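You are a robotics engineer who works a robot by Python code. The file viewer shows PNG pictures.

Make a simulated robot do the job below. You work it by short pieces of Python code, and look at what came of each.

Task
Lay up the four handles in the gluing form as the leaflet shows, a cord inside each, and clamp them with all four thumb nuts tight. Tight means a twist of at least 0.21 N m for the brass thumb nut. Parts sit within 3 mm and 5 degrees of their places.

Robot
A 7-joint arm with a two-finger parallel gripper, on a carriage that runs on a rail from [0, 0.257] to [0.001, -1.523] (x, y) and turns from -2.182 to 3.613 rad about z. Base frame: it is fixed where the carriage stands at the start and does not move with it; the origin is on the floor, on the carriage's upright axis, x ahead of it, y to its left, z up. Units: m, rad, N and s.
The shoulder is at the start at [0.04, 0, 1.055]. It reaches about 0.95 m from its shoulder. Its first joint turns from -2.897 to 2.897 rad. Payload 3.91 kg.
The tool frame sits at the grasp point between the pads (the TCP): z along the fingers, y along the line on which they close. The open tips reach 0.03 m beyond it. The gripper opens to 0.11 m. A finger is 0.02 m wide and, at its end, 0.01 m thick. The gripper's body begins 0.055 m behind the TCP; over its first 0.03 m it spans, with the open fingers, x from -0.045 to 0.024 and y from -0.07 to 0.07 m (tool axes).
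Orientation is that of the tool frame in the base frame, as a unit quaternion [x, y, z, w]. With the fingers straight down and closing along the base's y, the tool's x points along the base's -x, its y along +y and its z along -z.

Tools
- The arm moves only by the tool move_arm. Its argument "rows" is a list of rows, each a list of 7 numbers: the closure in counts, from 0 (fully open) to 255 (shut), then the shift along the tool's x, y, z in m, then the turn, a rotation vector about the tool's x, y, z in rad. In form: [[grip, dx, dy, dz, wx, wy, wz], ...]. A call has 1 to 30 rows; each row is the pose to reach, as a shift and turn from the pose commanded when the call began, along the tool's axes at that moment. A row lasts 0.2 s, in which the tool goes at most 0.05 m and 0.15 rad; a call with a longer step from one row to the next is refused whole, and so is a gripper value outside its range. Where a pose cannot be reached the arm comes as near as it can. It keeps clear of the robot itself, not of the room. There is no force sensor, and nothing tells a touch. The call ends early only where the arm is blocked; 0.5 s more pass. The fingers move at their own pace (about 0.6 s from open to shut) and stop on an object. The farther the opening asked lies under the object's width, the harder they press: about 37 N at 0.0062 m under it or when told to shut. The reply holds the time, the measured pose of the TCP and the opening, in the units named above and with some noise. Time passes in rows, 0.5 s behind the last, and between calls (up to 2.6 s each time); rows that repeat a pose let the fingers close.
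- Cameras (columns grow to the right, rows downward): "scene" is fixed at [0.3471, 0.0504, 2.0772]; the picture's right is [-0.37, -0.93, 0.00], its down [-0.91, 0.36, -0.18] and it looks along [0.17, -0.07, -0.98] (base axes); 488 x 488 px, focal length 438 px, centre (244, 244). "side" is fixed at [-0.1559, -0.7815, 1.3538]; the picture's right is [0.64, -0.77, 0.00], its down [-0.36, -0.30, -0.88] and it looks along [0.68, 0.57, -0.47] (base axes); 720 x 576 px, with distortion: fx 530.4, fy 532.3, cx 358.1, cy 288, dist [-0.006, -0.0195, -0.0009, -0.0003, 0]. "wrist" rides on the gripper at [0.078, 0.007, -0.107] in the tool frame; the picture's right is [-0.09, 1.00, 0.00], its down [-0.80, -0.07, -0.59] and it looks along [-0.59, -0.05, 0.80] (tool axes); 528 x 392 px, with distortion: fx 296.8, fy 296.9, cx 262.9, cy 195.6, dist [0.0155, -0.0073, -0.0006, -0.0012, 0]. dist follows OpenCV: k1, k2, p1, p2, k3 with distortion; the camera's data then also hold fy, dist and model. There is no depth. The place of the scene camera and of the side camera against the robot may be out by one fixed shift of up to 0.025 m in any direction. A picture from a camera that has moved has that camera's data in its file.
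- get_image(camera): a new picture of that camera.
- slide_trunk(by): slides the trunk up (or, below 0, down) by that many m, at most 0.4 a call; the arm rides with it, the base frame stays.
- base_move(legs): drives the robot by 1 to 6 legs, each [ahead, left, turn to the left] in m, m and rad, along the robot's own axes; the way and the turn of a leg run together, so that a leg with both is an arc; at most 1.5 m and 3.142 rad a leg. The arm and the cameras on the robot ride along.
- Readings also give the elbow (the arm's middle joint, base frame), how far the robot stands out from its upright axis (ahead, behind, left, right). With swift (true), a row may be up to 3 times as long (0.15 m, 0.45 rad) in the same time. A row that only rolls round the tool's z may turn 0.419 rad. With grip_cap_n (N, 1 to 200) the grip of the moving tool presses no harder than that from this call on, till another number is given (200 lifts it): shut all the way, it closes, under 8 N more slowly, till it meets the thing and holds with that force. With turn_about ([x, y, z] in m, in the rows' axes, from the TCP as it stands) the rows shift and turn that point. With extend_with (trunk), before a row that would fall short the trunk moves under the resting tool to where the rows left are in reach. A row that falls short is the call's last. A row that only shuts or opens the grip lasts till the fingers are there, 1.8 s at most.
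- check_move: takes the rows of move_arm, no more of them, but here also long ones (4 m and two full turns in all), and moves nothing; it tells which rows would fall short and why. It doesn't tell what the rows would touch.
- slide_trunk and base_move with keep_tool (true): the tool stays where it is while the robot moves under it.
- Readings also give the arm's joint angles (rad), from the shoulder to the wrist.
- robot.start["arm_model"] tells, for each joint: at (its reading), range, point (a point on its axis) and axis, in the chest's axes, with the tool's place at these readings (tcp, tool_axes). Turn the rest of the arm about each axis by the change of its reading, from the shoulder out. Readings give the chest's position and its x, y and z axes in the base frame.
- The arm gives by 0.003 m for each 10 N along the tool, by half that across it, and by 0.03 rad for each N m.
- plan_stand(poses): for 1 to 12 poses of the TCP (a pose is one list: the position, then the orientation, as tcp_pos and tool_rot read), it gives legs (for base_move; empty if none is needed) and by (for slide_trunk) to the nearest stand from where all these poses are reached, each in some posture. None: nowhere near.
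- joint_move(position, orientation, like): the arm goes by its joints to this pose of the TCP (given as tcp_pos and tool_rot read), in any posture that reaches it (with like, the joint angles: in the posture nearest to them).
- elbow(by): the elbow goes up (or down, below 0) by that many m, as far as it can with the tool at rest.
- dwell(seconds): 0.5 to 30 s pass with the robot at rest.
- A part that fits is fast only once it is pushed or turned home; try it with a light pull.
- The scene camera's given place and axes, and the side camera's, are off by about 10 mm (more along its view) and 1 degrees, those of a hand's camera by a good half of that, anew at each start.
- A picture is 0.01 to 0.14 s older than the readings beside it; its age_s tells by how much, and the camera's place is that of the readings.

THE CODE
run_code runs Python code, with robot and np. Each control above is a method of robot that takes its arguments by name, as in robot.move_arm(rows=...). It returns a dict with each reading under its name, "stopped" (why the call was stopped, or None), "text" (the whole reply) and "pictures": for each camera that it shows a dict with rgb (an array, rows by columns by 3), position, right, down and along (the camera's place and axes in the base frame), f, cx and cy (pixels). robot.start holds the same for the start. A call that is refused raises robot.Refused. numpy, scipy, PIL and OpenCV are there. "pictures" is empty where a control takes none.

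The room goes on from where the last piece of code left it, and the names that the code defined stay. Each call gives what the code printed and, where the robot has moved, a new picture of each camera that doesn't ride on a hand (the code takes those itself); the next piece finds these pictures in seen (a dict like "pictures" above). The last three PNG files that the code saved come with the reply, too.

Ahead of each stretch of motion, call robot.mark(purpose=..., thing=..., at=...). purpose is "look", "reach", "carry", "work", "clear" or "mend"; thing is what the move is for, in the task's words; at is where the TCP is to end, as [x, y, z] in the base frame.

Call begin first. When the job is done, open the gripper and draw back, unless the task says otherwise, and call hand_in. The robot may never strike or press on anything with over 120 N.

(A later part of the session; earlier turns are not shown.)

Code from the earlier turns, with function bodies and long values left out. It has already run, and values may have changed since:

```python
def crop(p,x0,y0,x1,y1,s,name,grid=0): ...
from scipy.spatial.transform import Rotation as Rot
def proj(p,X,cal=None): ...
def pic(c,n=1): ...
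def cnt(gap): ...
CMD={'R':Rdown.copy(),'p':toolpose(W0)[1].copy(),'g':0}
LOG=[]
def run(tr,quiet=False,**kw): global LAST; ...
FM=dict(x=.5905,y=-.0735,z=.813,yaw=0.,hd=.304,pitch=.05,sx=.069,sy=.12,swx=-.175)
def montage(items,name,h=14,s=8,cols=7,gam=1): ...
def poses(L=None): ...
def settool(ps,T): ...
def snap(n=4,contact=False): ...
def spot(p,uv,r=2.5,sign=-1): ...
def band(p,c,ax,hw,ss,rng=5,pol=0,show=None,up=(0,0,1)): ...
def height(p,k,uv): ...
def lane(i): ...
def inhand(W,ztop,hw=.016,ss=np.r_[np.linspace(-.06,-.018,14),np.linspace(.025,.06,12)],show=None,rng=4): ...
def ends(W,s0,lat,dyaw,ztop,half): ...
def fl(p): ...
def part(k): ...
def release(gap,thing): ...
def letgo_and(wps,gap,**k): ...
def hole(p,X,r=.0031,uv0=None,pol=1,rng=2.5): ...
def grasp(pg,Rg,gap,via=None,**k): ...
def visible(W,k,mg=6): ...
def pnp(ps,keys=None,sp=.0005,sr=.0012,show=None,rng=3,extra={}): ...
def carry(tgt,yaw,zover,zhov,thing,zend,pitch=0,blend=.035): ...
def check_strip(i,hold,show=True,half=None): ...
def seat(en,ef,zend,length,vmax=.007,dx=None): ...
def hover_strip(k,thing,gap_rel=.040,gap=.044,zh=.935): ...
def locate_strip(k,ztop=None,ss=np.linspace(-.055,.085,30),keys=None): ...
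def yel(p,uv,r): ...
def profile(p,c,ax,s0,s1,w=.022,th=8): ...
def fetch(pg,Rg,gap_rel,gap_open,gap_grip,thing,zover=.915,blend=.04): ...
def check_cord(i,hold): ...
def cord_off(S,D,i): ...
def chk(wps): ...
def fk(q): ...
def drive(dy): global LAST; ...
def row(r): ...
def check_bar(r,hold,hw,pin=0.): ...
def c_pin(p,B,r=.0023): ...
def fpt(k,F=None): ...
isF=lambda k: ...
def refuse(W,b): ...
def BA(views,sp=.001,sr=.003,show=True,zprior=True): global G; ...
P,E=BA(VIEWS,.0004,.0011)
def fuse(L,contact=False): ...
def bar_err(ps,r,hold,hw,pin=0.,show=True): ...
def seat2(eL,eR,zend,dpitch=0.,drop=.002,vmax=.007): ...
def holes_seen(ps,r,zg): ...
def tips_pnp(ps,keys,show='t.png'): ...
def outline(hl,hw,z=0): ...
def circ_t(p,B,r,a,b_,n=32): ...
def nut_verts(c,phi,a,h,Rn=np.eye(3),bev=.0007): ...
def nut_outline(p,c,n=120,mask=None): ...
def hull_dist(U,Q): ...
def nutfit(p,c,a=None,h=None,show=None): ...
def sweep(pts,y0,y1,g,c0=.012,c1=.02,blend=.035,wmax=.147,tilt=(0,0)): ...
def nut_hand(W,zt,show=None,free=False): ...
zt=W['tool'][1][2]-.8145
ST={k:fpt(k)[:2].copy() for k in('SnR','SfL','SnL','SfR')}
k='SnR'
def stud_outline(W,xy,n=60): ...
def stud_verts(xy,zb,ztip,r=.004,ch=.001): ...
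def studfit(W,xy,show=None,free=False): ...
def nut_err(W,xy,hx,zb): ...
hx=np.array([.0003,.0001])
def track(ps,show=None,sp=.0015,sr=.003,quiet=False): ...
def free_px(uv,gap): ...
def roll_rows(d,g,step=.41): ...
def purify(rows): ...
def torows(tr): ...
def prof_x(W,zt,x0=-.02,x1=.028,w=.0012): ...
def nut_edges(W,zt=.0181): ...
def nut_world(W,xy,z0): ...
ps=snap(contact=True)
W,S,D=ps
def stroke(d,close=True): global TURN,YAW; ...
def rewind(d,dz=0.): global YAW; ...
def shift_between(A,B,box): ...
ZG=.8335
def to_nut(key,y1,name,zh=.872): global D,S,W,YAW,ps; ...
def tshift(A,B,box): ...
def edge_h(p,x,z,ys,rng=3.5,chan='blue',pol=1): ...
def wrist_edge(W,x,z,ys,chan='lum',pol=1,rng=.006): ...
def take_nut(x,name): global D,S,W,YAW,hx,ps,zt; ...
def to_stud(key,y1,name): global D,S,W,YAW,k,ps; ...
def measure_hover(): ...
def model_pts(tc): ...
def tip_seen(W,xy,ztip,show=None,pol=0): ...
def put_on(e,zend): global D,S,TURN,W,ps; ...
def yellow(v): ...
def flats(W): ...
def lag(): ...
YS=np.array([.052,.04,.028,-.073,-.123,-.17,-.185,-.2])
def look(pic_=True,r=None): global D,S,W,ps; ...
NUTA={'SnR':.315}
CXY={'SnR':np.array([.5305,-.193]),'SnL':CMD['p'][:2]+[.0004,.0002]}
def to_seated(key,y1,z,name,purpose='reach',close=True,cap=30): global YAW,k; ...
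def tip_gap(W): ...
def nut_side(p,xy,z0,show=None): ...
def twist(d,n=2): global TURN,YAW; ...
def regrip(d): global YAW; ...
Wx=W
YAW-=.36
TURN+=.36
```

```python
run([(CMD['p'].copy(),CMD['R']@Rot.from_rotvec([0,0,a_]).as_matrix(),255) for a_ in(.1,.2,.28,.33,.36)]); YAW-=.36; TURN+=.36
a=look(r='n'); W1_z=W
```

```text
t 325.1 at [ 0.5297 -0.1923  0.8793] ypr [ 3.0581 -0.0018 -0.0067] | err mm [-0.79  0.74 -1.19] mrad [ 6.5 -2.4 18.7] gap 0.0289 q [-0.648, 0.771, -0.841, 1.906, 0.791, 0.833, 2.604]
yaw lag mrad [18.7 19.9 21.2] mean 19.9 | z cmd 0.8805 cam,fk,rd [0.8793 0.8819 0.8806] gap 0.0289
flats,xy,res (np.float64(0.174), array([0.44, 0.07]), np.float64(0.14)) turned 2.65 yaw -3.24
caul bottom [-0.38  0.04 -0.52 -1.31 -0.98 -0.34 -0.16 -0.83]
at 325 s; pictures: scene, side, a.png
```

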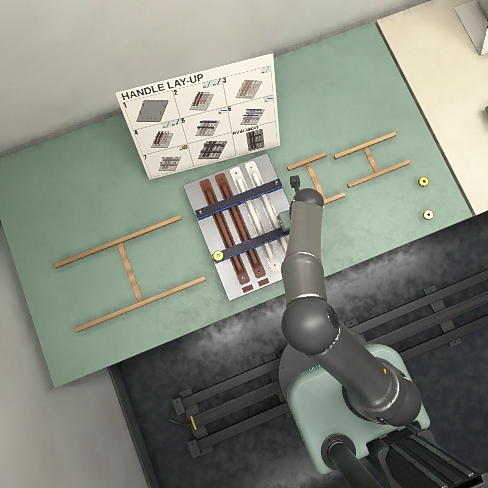

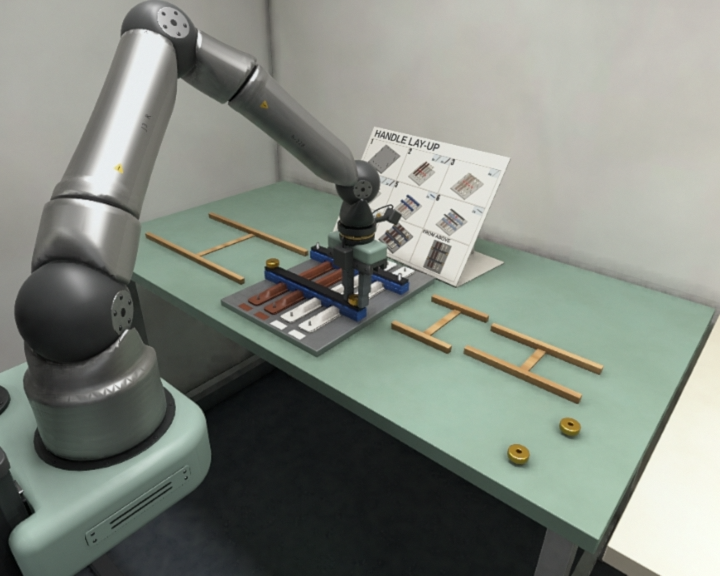

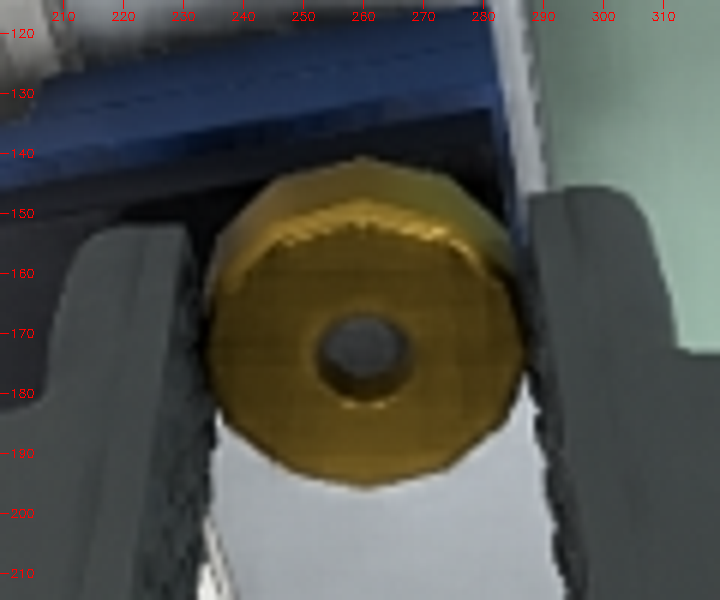

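```python
def to_nut(key,y1,name,zh=.872):
    global YAW,ps,W,S,D
    N=P[key]; robot.mark(purpose='reach',thing=name,at=[float(N[0]),float(N[1]),ZG]); g=cnt(.046)
    tr=[(CMD['p'].copy(),CMD['R'],g)]+sweep([[*CMD['p'][:2],.915],[N[0],N[1],.912],[N[0],N[1],zh]],YAW,y1,g,c0=.004,c1=.0,blend=.03); print('rows',len(tr),[tuple(np.round(t[0],3)) for t in tr[1:5]])
    assert len(tr)<=30
    run(tr); YAW=y1
    ps=snap(); W,S,D=ps; poses(); it=[]
    x,res,n=nutfit(W,N,a=.0142,h=.0096,show=it); print('nut',x,res,n,'vs expected mm',(x[:2]-N[:2])*1e3); print(nutfit(W,N)[0])
    montage(it,'m.png',h=40,s=8,cols=1); return x
NUTA['SnR']=(YAW+.02+.19)%(np.pi/6)
def yellow(v): return (v[...,0]-v[...,2])
x=to_nut('N3',-.3,'third brass thumb nut')
Dr=pic('side',16); crop(Dr,250,210,430,340,6,'b.png',20)
for r in 'nf': print(r,edge_h(Dr,row(r)[0]-.016,FM['z']+.008,YS))
```

```text
rows 23 [(np.float64(0.53), np.float64(-0.193), np.float64(0.887)), (np.float64(0.53), np.float64(-0.194), np.float64(0.904)), (np.float64(0.525), np.float64(-0.213), np.float64(0.915)), (np.float64(0.518), np.float64(-0.237), np.float64(0.915))]
t 330.3 at [ 0.4159 -0.5917  0.8729] ypr [-0.2898 -0.0036  0.0051] | err mm [ 0.96 -0.77  0.89] mrad [ 6.   2.  10.2] gap 0.0462 q [0.675, 0.712, -0.182, 1.705, 0.18, 0.745, -0.653]
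cmd [ 0.4149 -0.591   0.872 ] [-0.3 -0.   0. ] 
 cam [ 0.4159 -0.5917  0.8729] [-0.2898 -0.0036  0.0051] 
 fk  [ 0.4153 -0.5945  0.8728] [-0.2939 -0.002   0.0047] 
 rd  [ 0.4161 -0.5928  0.8727] [-0.2889 -0.0028  0.0056]
nut [ 0.4149 -0.5917  0.1004  0.0145  0.011 ] 0.2546622737596209 120 vs expected mm [ 0.053  -0.7045]
[ 0.4148 -0.5916  0.0916  0.0142  0.0087]
n [-0.37  0.2  -0.58 -0.33 -0.45 -0.61 -0.18 -0.48]
f [ 0.29 -0.33 -1.42 -1.06 -0.55 -0.32 -0.7  -0.66]
at 330 s; pictures: scene, side, m.png, b.png
```

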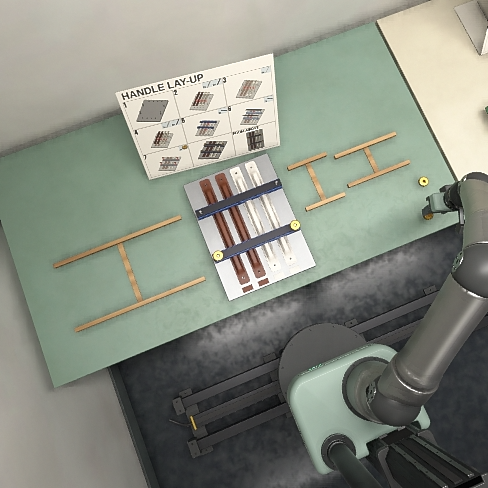

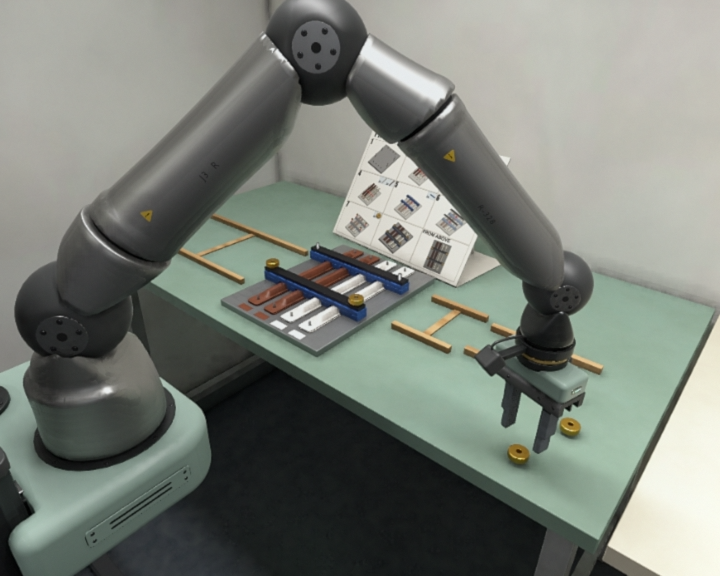

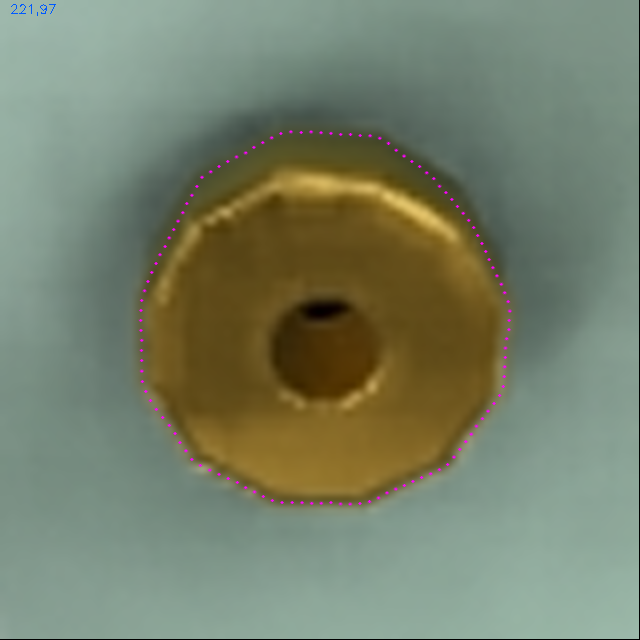

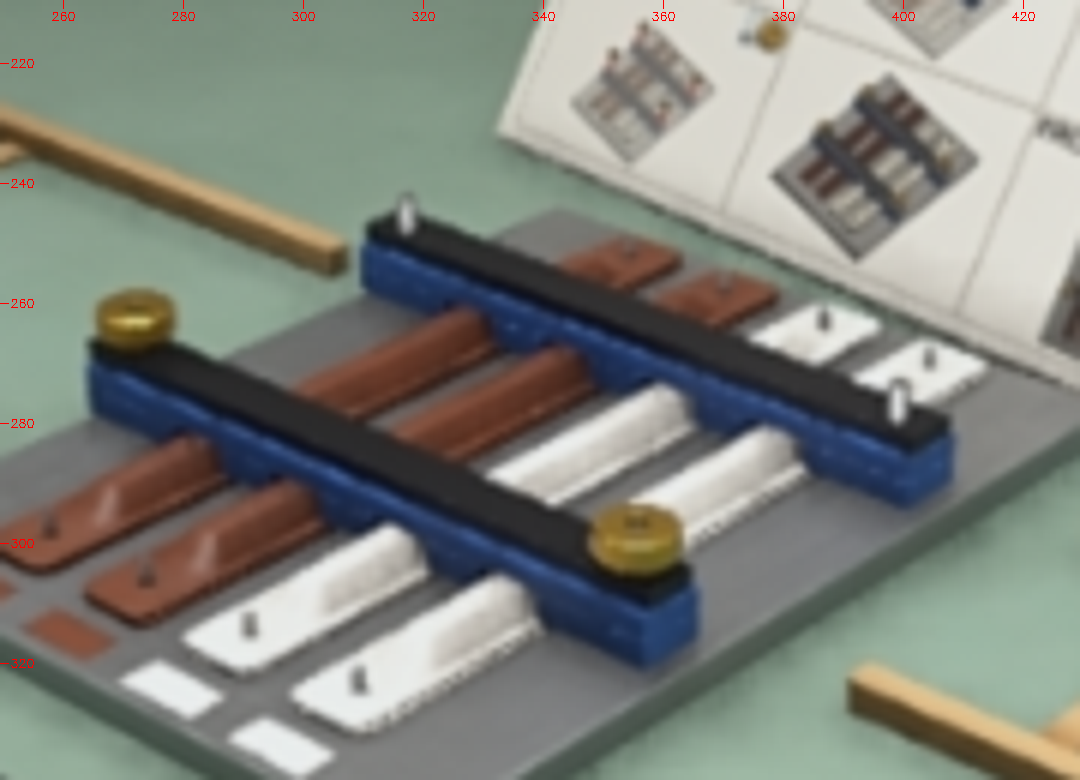

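```python
W_N3=W; print('N4 in this picture',proj(W,P['N4']))
take_nut(x,'third brass thumb nut')
to_stud('SfR',2.95,'third brass thumb nut')
def hover_err():
    q=tip_seen(W,ST[k],.859,'b.png',0); e=nut_err(W,q,hx,zt+.014); print('nut-stud mm',e*1e3,'known',nut_err(W,ST[k],hx,zt+.014)*1e3)
    s1=studfit(W,ST[k],None,True); print('by outline',nut_err(W,s1,hx,zt+.014)*1e3); nut_edges(W,zt); crop(W,130,40,400,270,4,'c.png',20); return e
e=hover_err()
```

```text
N4 in this picture [[269.521  255.0941]]
trim mm [-0.6135  1.2899] yaw -0.4309862045078825
t 333.0 at [ 0.4149 -0.5904  0.8333] ypr [-0.4207 -0.0057  0.0058] | err mm [ 0.59 -0.68 -0.18] mrad [ 7.6  2.8 10.3] gap 0.0289 q [0.665, 0.782, -0.195, 1.712, 0.225, 0.675, -0.555]
zt 0.018943189492191093
nut in hand xy mm [0.33 0.08] flat -0.016 a,h [14.47  8.22] res 0.14 | hole [-0.24  0.01] -0.4744224765108487
rows 26
every row is in reach
t 338.7 at [ 0.671  -0.193   0.9247] ypr [ 2.955   0.0035 -0.0056] | err mm [ 0.06 -0.15 -1.29] mrad [6.2 2.4 5. ] gap 0.0289 q [0.321, 0.897, 0.578, 1.295, -0.494, 1.094, -2.642]
cmd [ 0.6709 -0.1928  0.926 ] [ 2.95 -0.    0.  ] 
 cam [ 0.671  -0.193   0.9247] [ 2.955   0.0035 -0.0056] 
 fk  [ 0.6707 -0.1959  0.9263] [ 2.9511  0.0041 -0.0054] 
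 rd  [ 0.6704 -0.1939  0.9253] [ 2.9534  0.0044 -0.0036]
tip px [259.9844 137.0287] dil 0.19 seen-known mm [-0.67 -0.97]
nut-stud mm [ 0.6394 -0.1605] known [-0.0288 -1.1287]
stud seen - known mm [-0.51 -0.99] r 3.82 tip 0.8587 res 0.18
by outline [ 0.4828 -0.134 ]
far -13.68 near 18.72 hole near rim 4.6 stud tip -3.95 tip-far 9.73 rim-tip 8.54
at 339 s; pictures: scene, side, a.png, b.png, c.png
```

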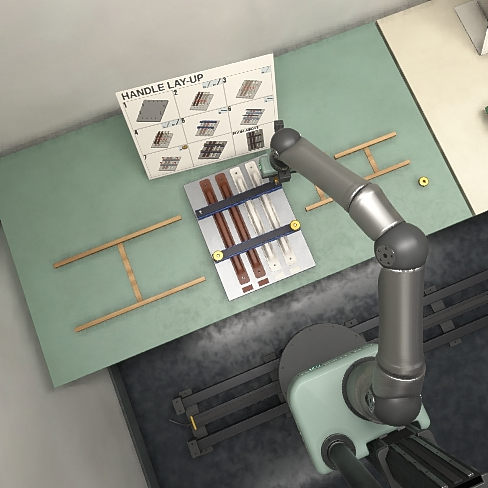

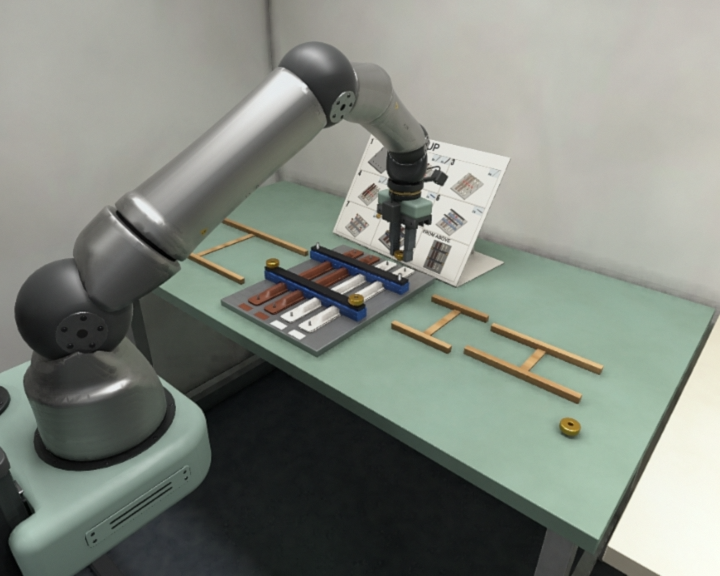

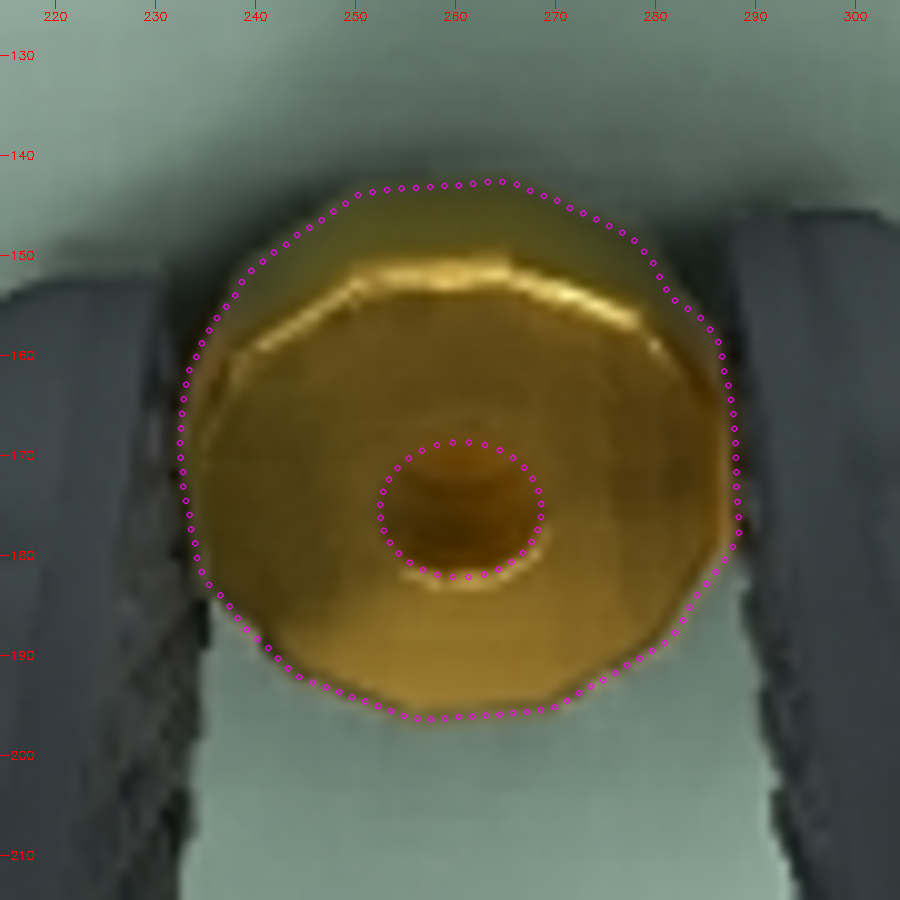

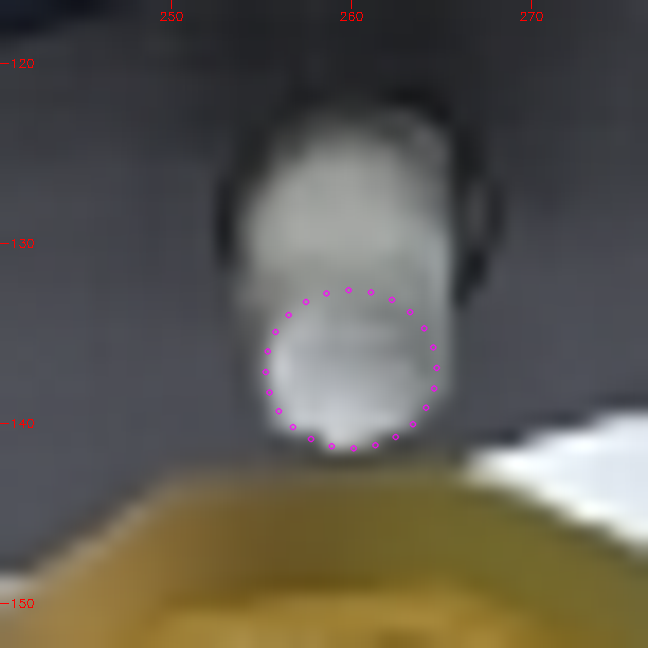

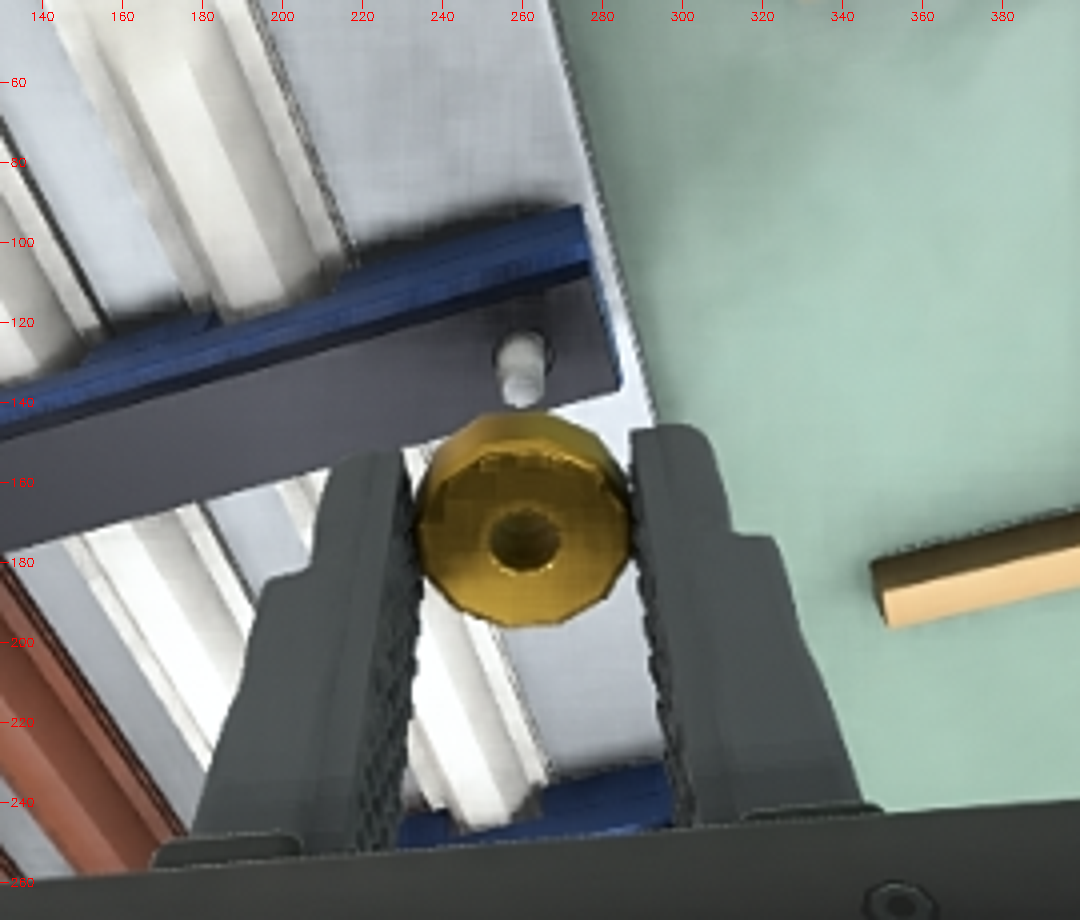

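```python
put_on(np.array([.0008,-.0002]),.883); W3_a=W; print(tip_gap(W))
```

```text
t 340.4 at [ 0.6695 -0.1927  0.8843] ypr [ 2.9529  0.0028 -0.0067] | err mm [-0.6  -0.1   1.27] mrad [7.1 1.5 2.9] gap 0.0289 q [0.311, 0.948, 0.555, 1.316, -0.518, 1.025, -2.623]
cmd [ 0.6701 -0.1926  0.883 ] [ 2.95 -0.    0.  ] 
 cam [ 0.6695 -0.1927  0.8843] [ 2.9529  0.0028 -0.0067] 
 fk  [ 0.67   -0.1958  0.8859] [ 2.9485  0.005  -0.0043] 
 rd  [ 0.6706 -0.1936  0.8862] [ 2.9512  0.0024 -0.0038]
far -13.44 near 18.9 hole near rim 5.11 stud tip 1.58 tip-far 15.02 rim-tip 3.52
(np.float64(195.65), np.float64(172.58), np.float64(23.06))
at 340 s; pictures: scene, side, a.png
```

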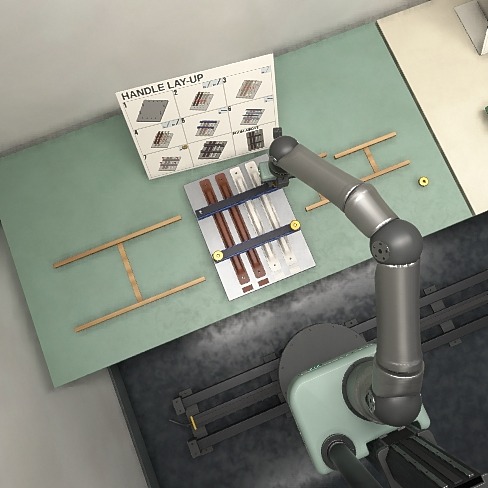

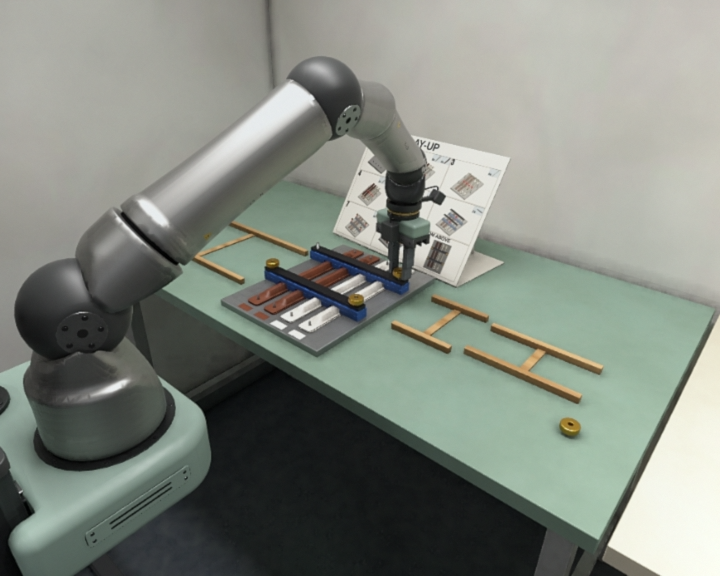

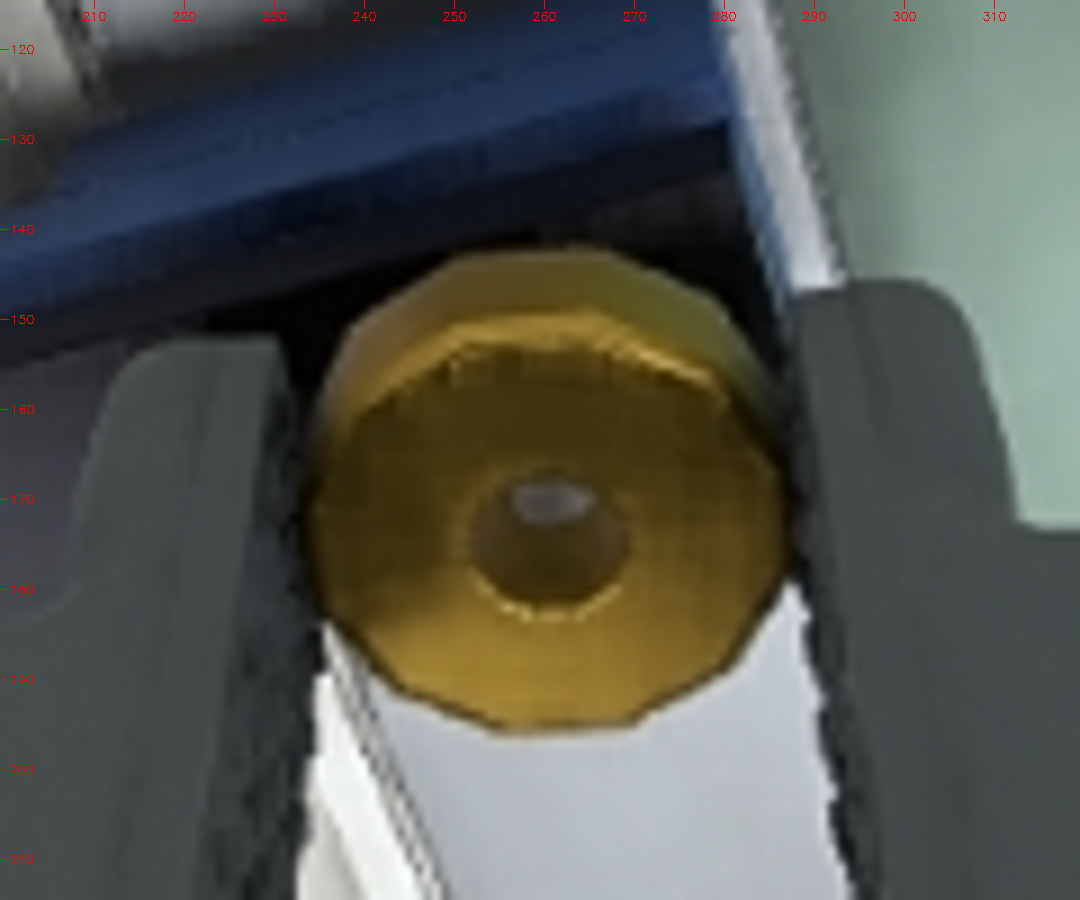

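```python
def yellow(v): return 110*(v[...,1]-v[...,2])/(v[...,1]+v[...,2]+25)
robot.mark(purpose='work',thing='third brass thumb nut',at=[*fl(ST[k]),.881])
S11=11*np.pi/6
stroke(S11,False); look(False); print(tip_gap(W))
z1=np.mean([LOG[-1][2][2],fk(LOG[-1][4]['joint angles'])[1][2],LOG[-1][4]['tcp_pos'][2]]); print('z',z1)
if z1<.8851:
    rewind(S11); stroke(S11); look(False); print(tip_gap(W))
    rewind(S11,-.0012); stroke(S11); look(r='f'); print(tip_gap(W))
```

```text
t 343.8 at [ 0.6705 -0.1926  0.884 ] ypr [-2.8033 -0.0065 -0.0046] | err mm [0.34 0.06 1.03] mrad [ 6.5 -4.6  6.3] gap 0.0289 q [-0.408, 0.991, -0.707, 1.325, 0.677, 1.065, 2.41]
yaw lag mrad [6.3 4.5 6.5] mean 5.8 | z cmd 0.883 cam,fk,rd [0.884  0.8859 0.8841] gap 0.0289
flats,xy,res (np.float64(-0.012), array([-0.12,  0.3 ]), np.float64(0.2)) turned 5.76 yaw -2.81
(np.float64(195.52), np.float64(174.02), np.float64(21.5))
z 0.8846768317142333
t 347.7 at [ 0.6695 -0.1922  0.882 ] ypr [ 2.9545  0.0013 -0.0051] | err mm [-0.6   0.39 -0.96] mrad [5.2 0.3 4.4] gap 0.0397 q [0.312, 0.951, 0.557, 1.319, -0.522, 1.019, -2.623]
t 351.8 at [ 0.6694 -0.1917  0.8813] ypr [-2.8123  0.0008 -0.0038] | err mm [-0.73  0.9  -1.71] mrad [ 3.4  2.  -2.7] gap 0.0289 q [-0.41, 0.997, -0.707, 1.321, 0.677, 1.066, 2.421]
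yaw lag mrad [-2.7 -2.3 -1.4] mean -2.1 | z cmd 0.883 cam,fk,rd [0.8813 0.8835 0.8815] gap 0.0289
flats,xy,res (np.float64(-0.01), array([-0.61,  0.1 ]), np.float64(0.2)) turned 11.52 yaw -2.81
(np.float64(196.3), np.float64(175.51), np.float64(20.79))
t 355.8 at [ 0.6698 -0.192   0.8814] ypr [ 2.9613  0.0008 -0.    ] | err mm [-0.3   0.64 -0.44] mrad [ 0.2  0.8 11.3] gap 0.0403 q [0.309, 0.951, 0.555, 1.318, -0.527, 1.019, -2.625]
t 359.9 at [ 0.6701 -0.1932  0.88  ] ypr [-2.8083  0.0008 -0.0035] | err mm [-0.05 -0.54 -1.81] mrad [3.  1.9 1.3] gap 0.0284 q [-0.408, 1.002, -0.709, 1.319, 0.681, 1.068, 2.417]
yaw lag mrad [ 1.3 -2.2  0.6] mean -0.1 | z cmd 0.8818 cam,fk,rd [0.88   0.8815 0.8813] gap 0.0284
flats,xy,res (np.float64(-0.01), array([-0.69,  0.09]), np.float64(0.19)) turned 17.28 yaw -2.81
caul bottom [ 0.11 -0.34 -0.92 -1.46 -0.6  -0.83 -0.54 -0.54]
(np.float64(196.4), np.float64(177.29), np.float64(19.11))
at 360 s; pictures: scene, side, a.png
```

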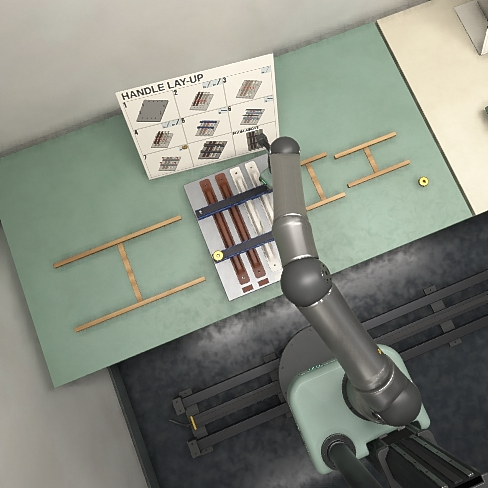

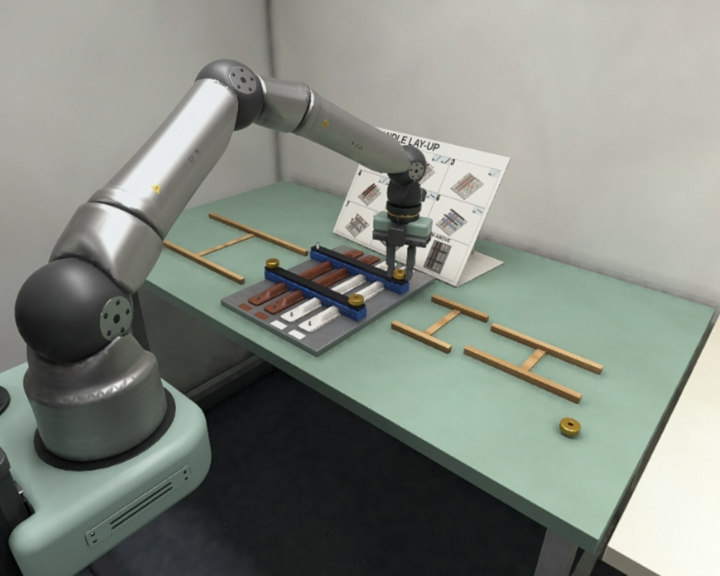

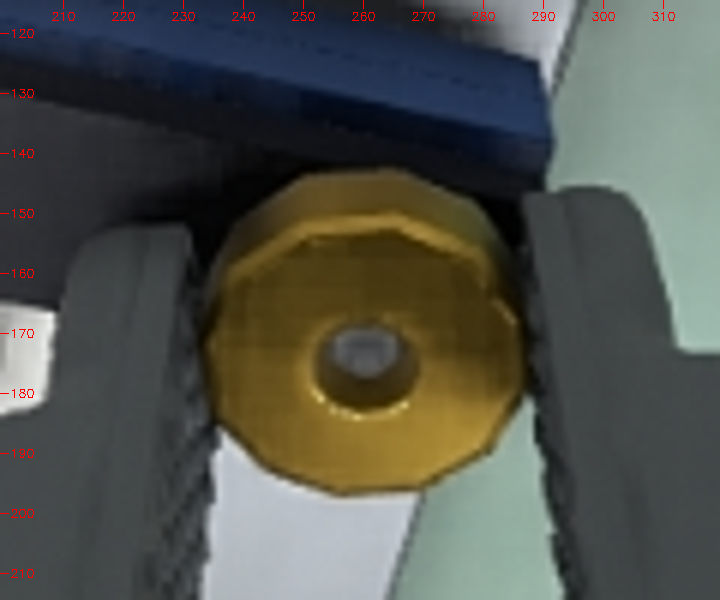

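```python
YL=np.array([.056,.048,.04,.032,.024])
def left_end(r='f'): 
    v=edge_h(pic('side',12),row(r)[0]-.016,FM['z']+.008,YL); print('left end',v,round(v.mean(),2)); return v.mean()
left_end()
rewind(S11,-.0008); stroke(5.0); look(r='f'); print(tip_gap(W)); left_end()
```

```text
left end [ 0.18 -0.5  -0.23 -0.22 -1.  ] -0.35
t 364.0 at [ 0.67   -0.1915  0.8805] ypr [ 2.9622  0.001  -0.002 ] | err mm [-0.09  1.08 -0.51] mrad [ 2.2  0.6 12.2] gap 0.0405 q [0.309, 0.951, 0.552, 1.321, -0.525, 1.016, -2.625]
t 367.9 at [ 0.6699 -0.1927  0.8798] ypr [-2.0482 -0.0025 -0.0028] | err mm [-0.24 -0.12 -1.18] mrad [3.5 1.3 1.9] gap 0.0291 q [-0.337, 0.955, -0.565, 1.323, 0.543, 1.016, 1.731]
yaw lag mrad [1.9 1.6 0.5] mean 1.3 | z cmd 0.881 cam,fk,rd [0.8798 0.8813 0.8808] gap 0.0291
flats,xy,res (np.float64(-0.03), array([-0.41,  0.18]), np.float64(0.17)) turned 22.28 yaw -2.05
caul bottom [ 0.25 -0.32 -0.86 -1.13 -0.62 -0.75 -0.42 -0.45]
(np.float64(196.39), np.float64(177.43), np.float64(18.96))
left end [ 0.12 -0.5  -0.42 -0.35 -0.94] -0.42
at 368 s; pictures: scene, side, a.png
```

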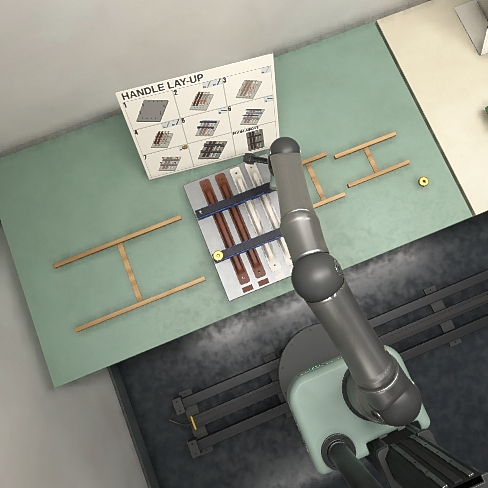

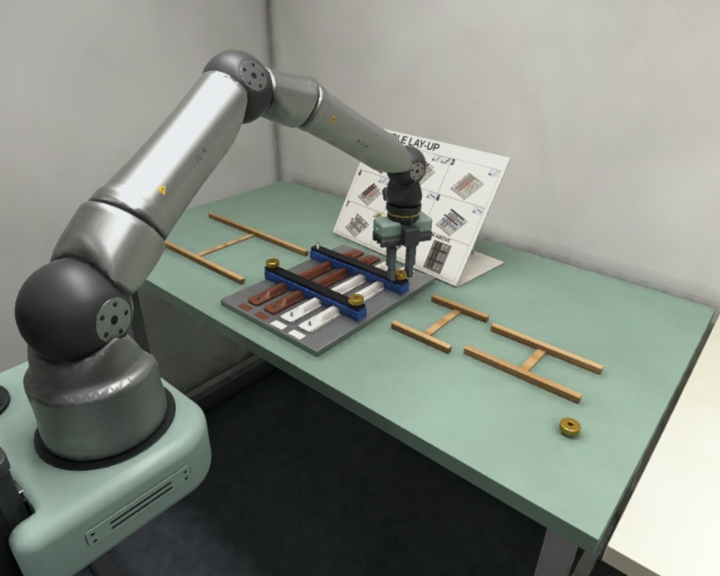

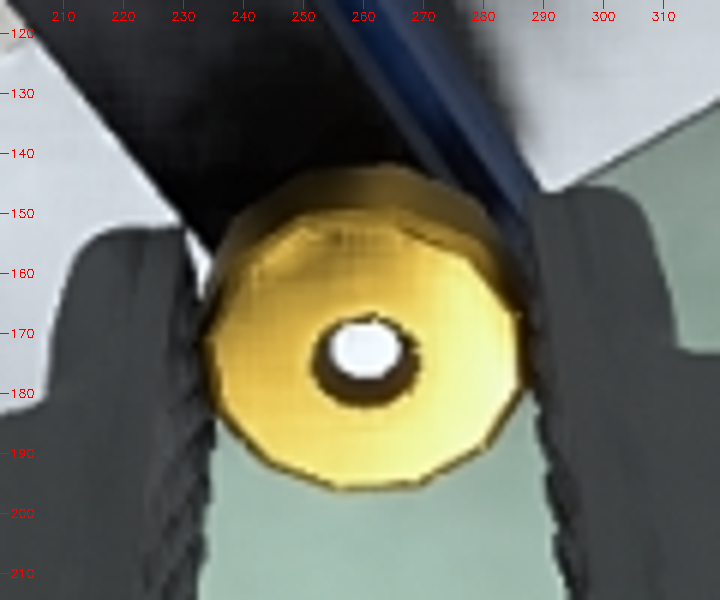

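```python
def slow_twist(d,**kw):
    global YAW,TURN
    n=max(0,int(np.ceil((d-.36)/.2))); A=list((d-.36)*(np.arange(n)+1)/max(n,1))+[d-.36+a_ for a_ in(.1,.2,.28,.33,.36)]
    run([(CMD['p'].copy(),CMD['R']@Rot.from_rotvec([0,0,a_]).as_matrix(),255) for a_ in A],**kw); YAW-=d; TURN+=d
slow_twist(.75); look(r='f'); print(tip_gap(W)); left_end()
```

```text
t 369.6 at [ 0.6693 -0.192   0.8804] ypr [-2.7978 -0.0031  0.0002] | err mm [-0.83  0.64 -0.64] mrad [ 0.8 -3.   2.2] gap 0.0291 q [-0.41, 1.0, -0.707, 1.325, 0.679, 1.059, 2.405]
yaw lag mrad [2.2 1.  3.2] mean 2.1 | z cmd 0.881 cam,fk,rd [0.8804 0.8807 0.8806] gap 0.0291
flats,xy,res (np.float64(-0.022), array([-0.17,  0.19]), np.float64(0.19)) turned 23.03 yaw -2.8
caul bottom [ 0.13 -0.26 -0.85 -1.32 -0.54 -0.92 -0.56 -0.48]
(np.float64(195.64), np.float64(177.53), np.float64(18.11))
left end [ 0.02 -0.4  -0.38 -0.23 -0.95] -0.39
at 370 s; pictures: scene, side, a.png
```

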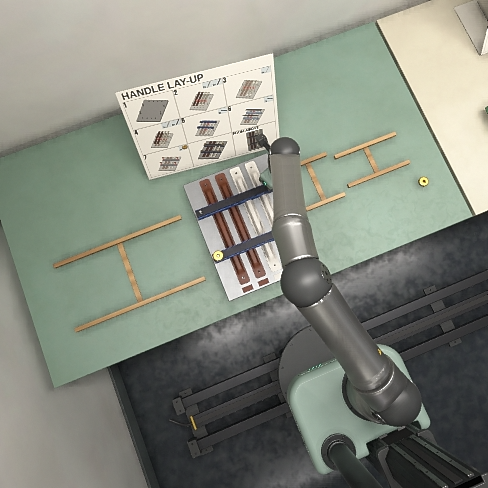

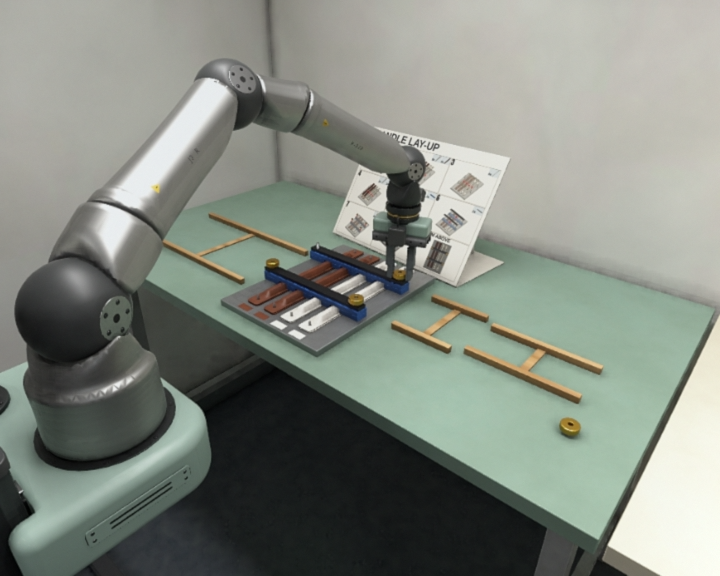

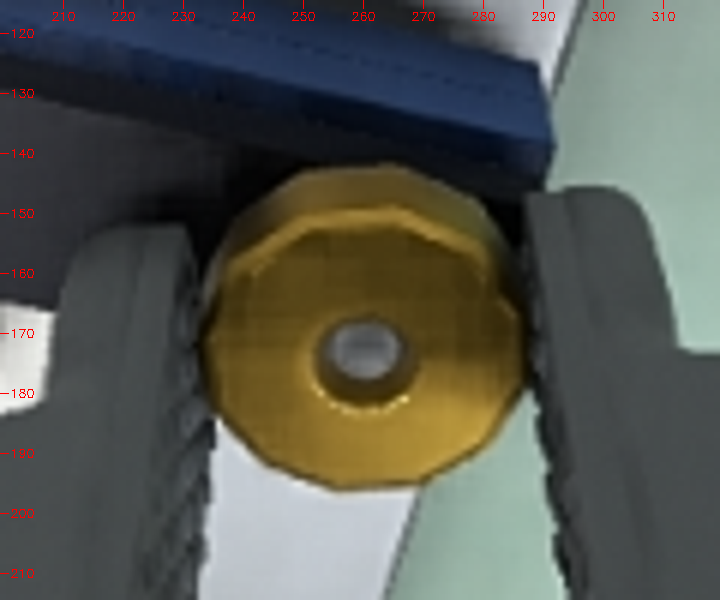

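```python
print(robot.check_move(rows=torows(roll_rows(-.6,255)))['text'])
stroke(.6,False); look(r='f'); print(tip_gap(W)); left_end()
```

```text
every row is in reach
t 370.4 at [ 0.6698 -0.1921  0.8788] ypr [ 2.8888  0.0048 -0.0034] | err mm [-0.32  0.48 -2.2 ] mrad [4.5 3.8 5.6] gap 0.0291 q [-0.457, 1.042, -0.81, 1.319, 0.778, 1.108, 2.953]
yaw lag mrad [5.6 3.1 4.7] mean 4.5 | z cmd 0.881 cam,fk,rd [0.8788 0.8809 0.881 ] gap 0.0291
flats,xy,res (np.float64(-0.027), array([-0.04,  0.11]), np.float64(0.2)) turned 23.63 yaw -3.4
caul bottom [ 0.35 -0.31 -0.9  -1.3  -0.58 -0.78 -0.52 -0.57]
(np.float64(195.5), np.float64(177.57), np.float64(17.93))
left end [ 0.34 -0.38 -0.26 -0.13 -1.07] -0.3
at 370 s; pictures: scene, side, a.png
```

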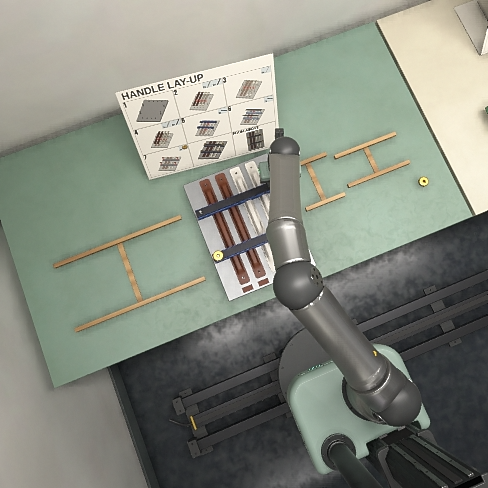

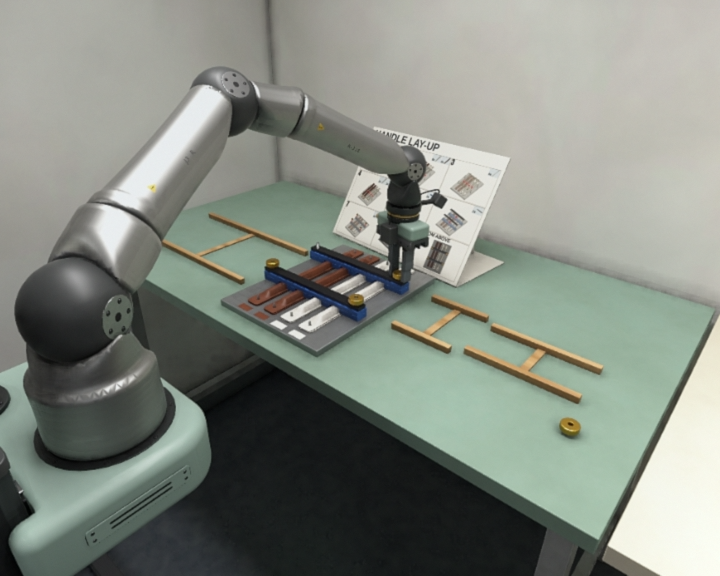

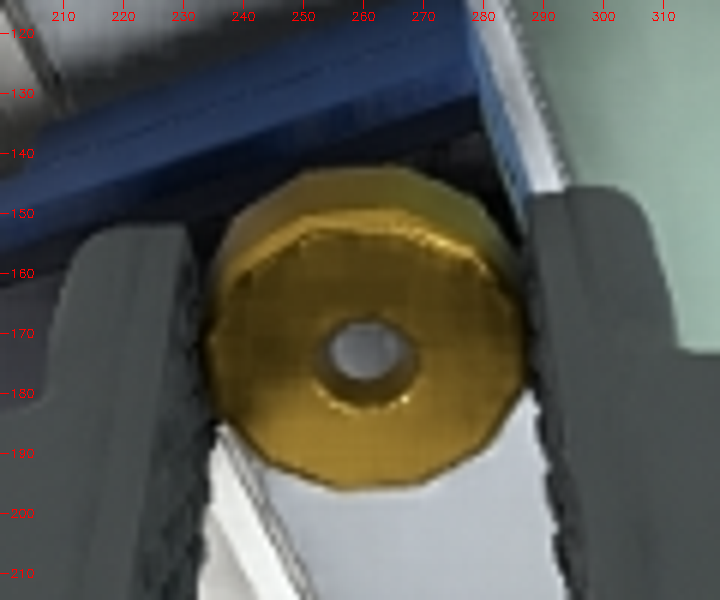

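```python
NUTA['SfR']=(YAW+.004-.005)%(np.pi/6); CXY['SfR']=CMD['p'][:2]+[.0003,0]
def yellow(v): return (v[...,0]-v[...,2])
x=to_nut('N4',.05,'fourth brass thumb nut')
```

```text
rows 28 [(np.float64(0.67), np.float64(-0.193), np.float64(0.887)), (np.float64(0.67), np.float64(-0.193), np.float64(0.904)), (np.float64(0.664), np.float64(-0.209), np.float64(0.915)), (np.float64(0.657), np.float64(-0.229), np.float64(0.915))]
t 376.6 at [ 0.5168 -0.6248  0.8696] ypr [ 0.0575 -0.0044  0.0085] | err mm [ 1.68  0.17 -2.39] mrad [8.2 4.8 7.5] gap 0.046 q [0.681, 0.92, -0.086, 1.276, 0.087, 0.958, -0.836]
cmd [ 0.5151 -0.6249  0.872 ] [ 0.05 -0.    0.  ] 
 cam [ 0.5168 -0.6248  0.8696] [ 0.0575 -0.0044  0.0085] 
 fk  [ 0.5149 -0.6275  0.8712] [ 0.0521 -0.0043  0.0082] 
 rd  [ 0.5167 -0.6238  0.8703] [ 0.056  -0.0037  0.0101]
nut [ 0.5152 -0.625   0.0029  0.0145  0.011 ] 0.23384068544298486 120 vs expected mm [ 0.153  -0.0915]
[ 0.5151 -0.625   0.0019  0.0143  0.0089]
at 377 s; pictures: scene, side, m.png
```

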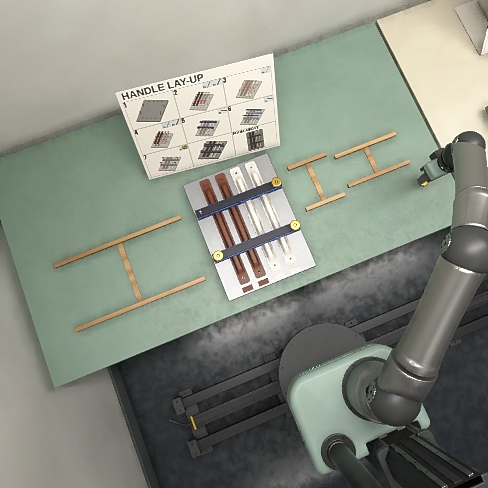

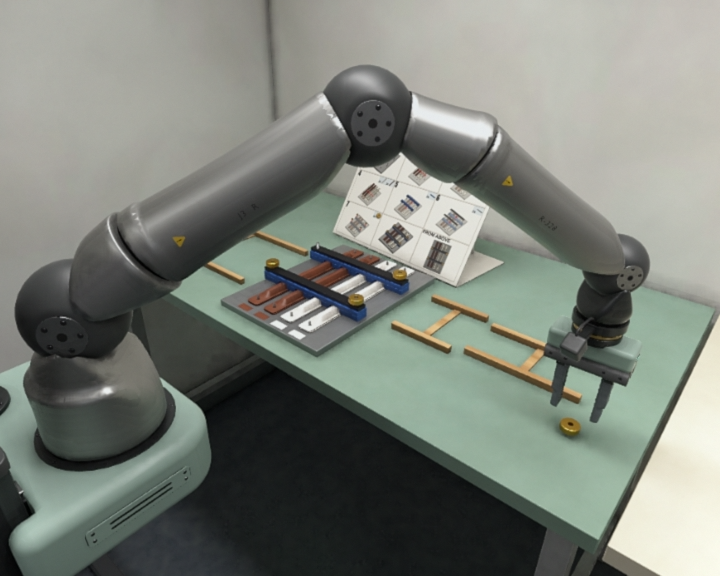

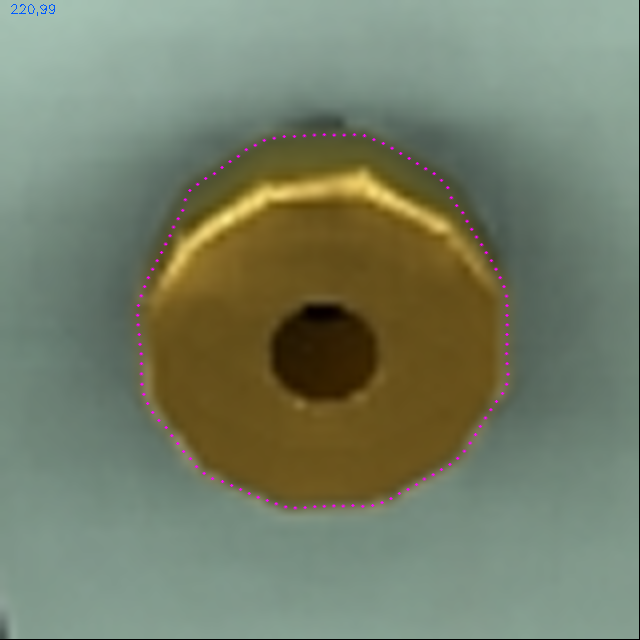

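```python
take_nut(x,'fourth brass thumb nut')
far,near,_,_=nut_edges(W,zt); hx=np.array([.0003+((far+.01326)+(near-.01892))/2,0.]); print('hx',hx)
trq=sweep([[*CMD['p'][:2],.92],[*ST['SfL'],.926]],YAW,3.62,255,c0=.004,c1=.0,blend=.06); print(len(trq))
assert len(trq)<=30
to_stud('SfL',3.62,'fourth brass thumb nut')
e=hover_err()
```

```text
trim mm [-0.4438  0.4573] yaw -0.0010449108117374512
t 378.6 at [ 0.5149 -0.6233  0.8315] ypr [ 0.0052 -0.0002  0.0057] | err mm [ 0.28  1.18 -1.95] mrad [5.7 0.2 6.2] gap 0.0289 q [0.679, 0.976, -0.089, 1.286, 0.103, 0.888, -0.796]
zt 0.01813805384709566
nut in hand xy mm [-0.28 -0.08] flat -0.005 a,h [14.48  8.68] res 0.14 | hole [-0.58  0.  ] -0.41763430341944435
far -14.24 near 18.35 hole near rim 3.62 stud tip -2.64 tip-far 11.6 rim-tip 6.26
hx [-0.0005  0.    ]
27
rows 27
every row is in reach
t 384.5 at [0.67   0.0489 0.9268] ypr [-2.6562 -0.0059 -0.003 ] | err mm [-0.96  1.41  0.77] mrad [ 5.4 -3.8  7. ] gap 0.0288 q [-0.056, 1.051, 0.7, 1.033, -0.627, 1.246, -2.946]
cmd [0.671  0.0475 0.926 ] [-2.6632 -0.      0.    ] 
 cam [0.67   0.0489 0.9268] [-2.6562 -0.0059 -0.003 ] 
 fk  [0.6699 0.0451 0.929 ] [-2.6597 -0.003  -0.0036] 
 rd  [0.669  0.0465 0.9276] [-2.6589 -0.0005 -0.0019]
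tip px [261.2126 134.7705] dil 0.05 seen-known mm [-0.07 -1.21]
nut-stud mm [-0.7271  0.6576] known [-0.7948 -0.5532]
stud seen - known mm [ 0.27 -1.  ] r 3.77 tip 0.8592 res 0.14
by outline [-1.0682  0.4512]
far -13.68 near 18.3 hole near rim 4.17 stud tip -3.75 tip-far 9.93 rim-tip 7.92
at 384 s; pictures: scene, side, a.png, b.png, c.png
```

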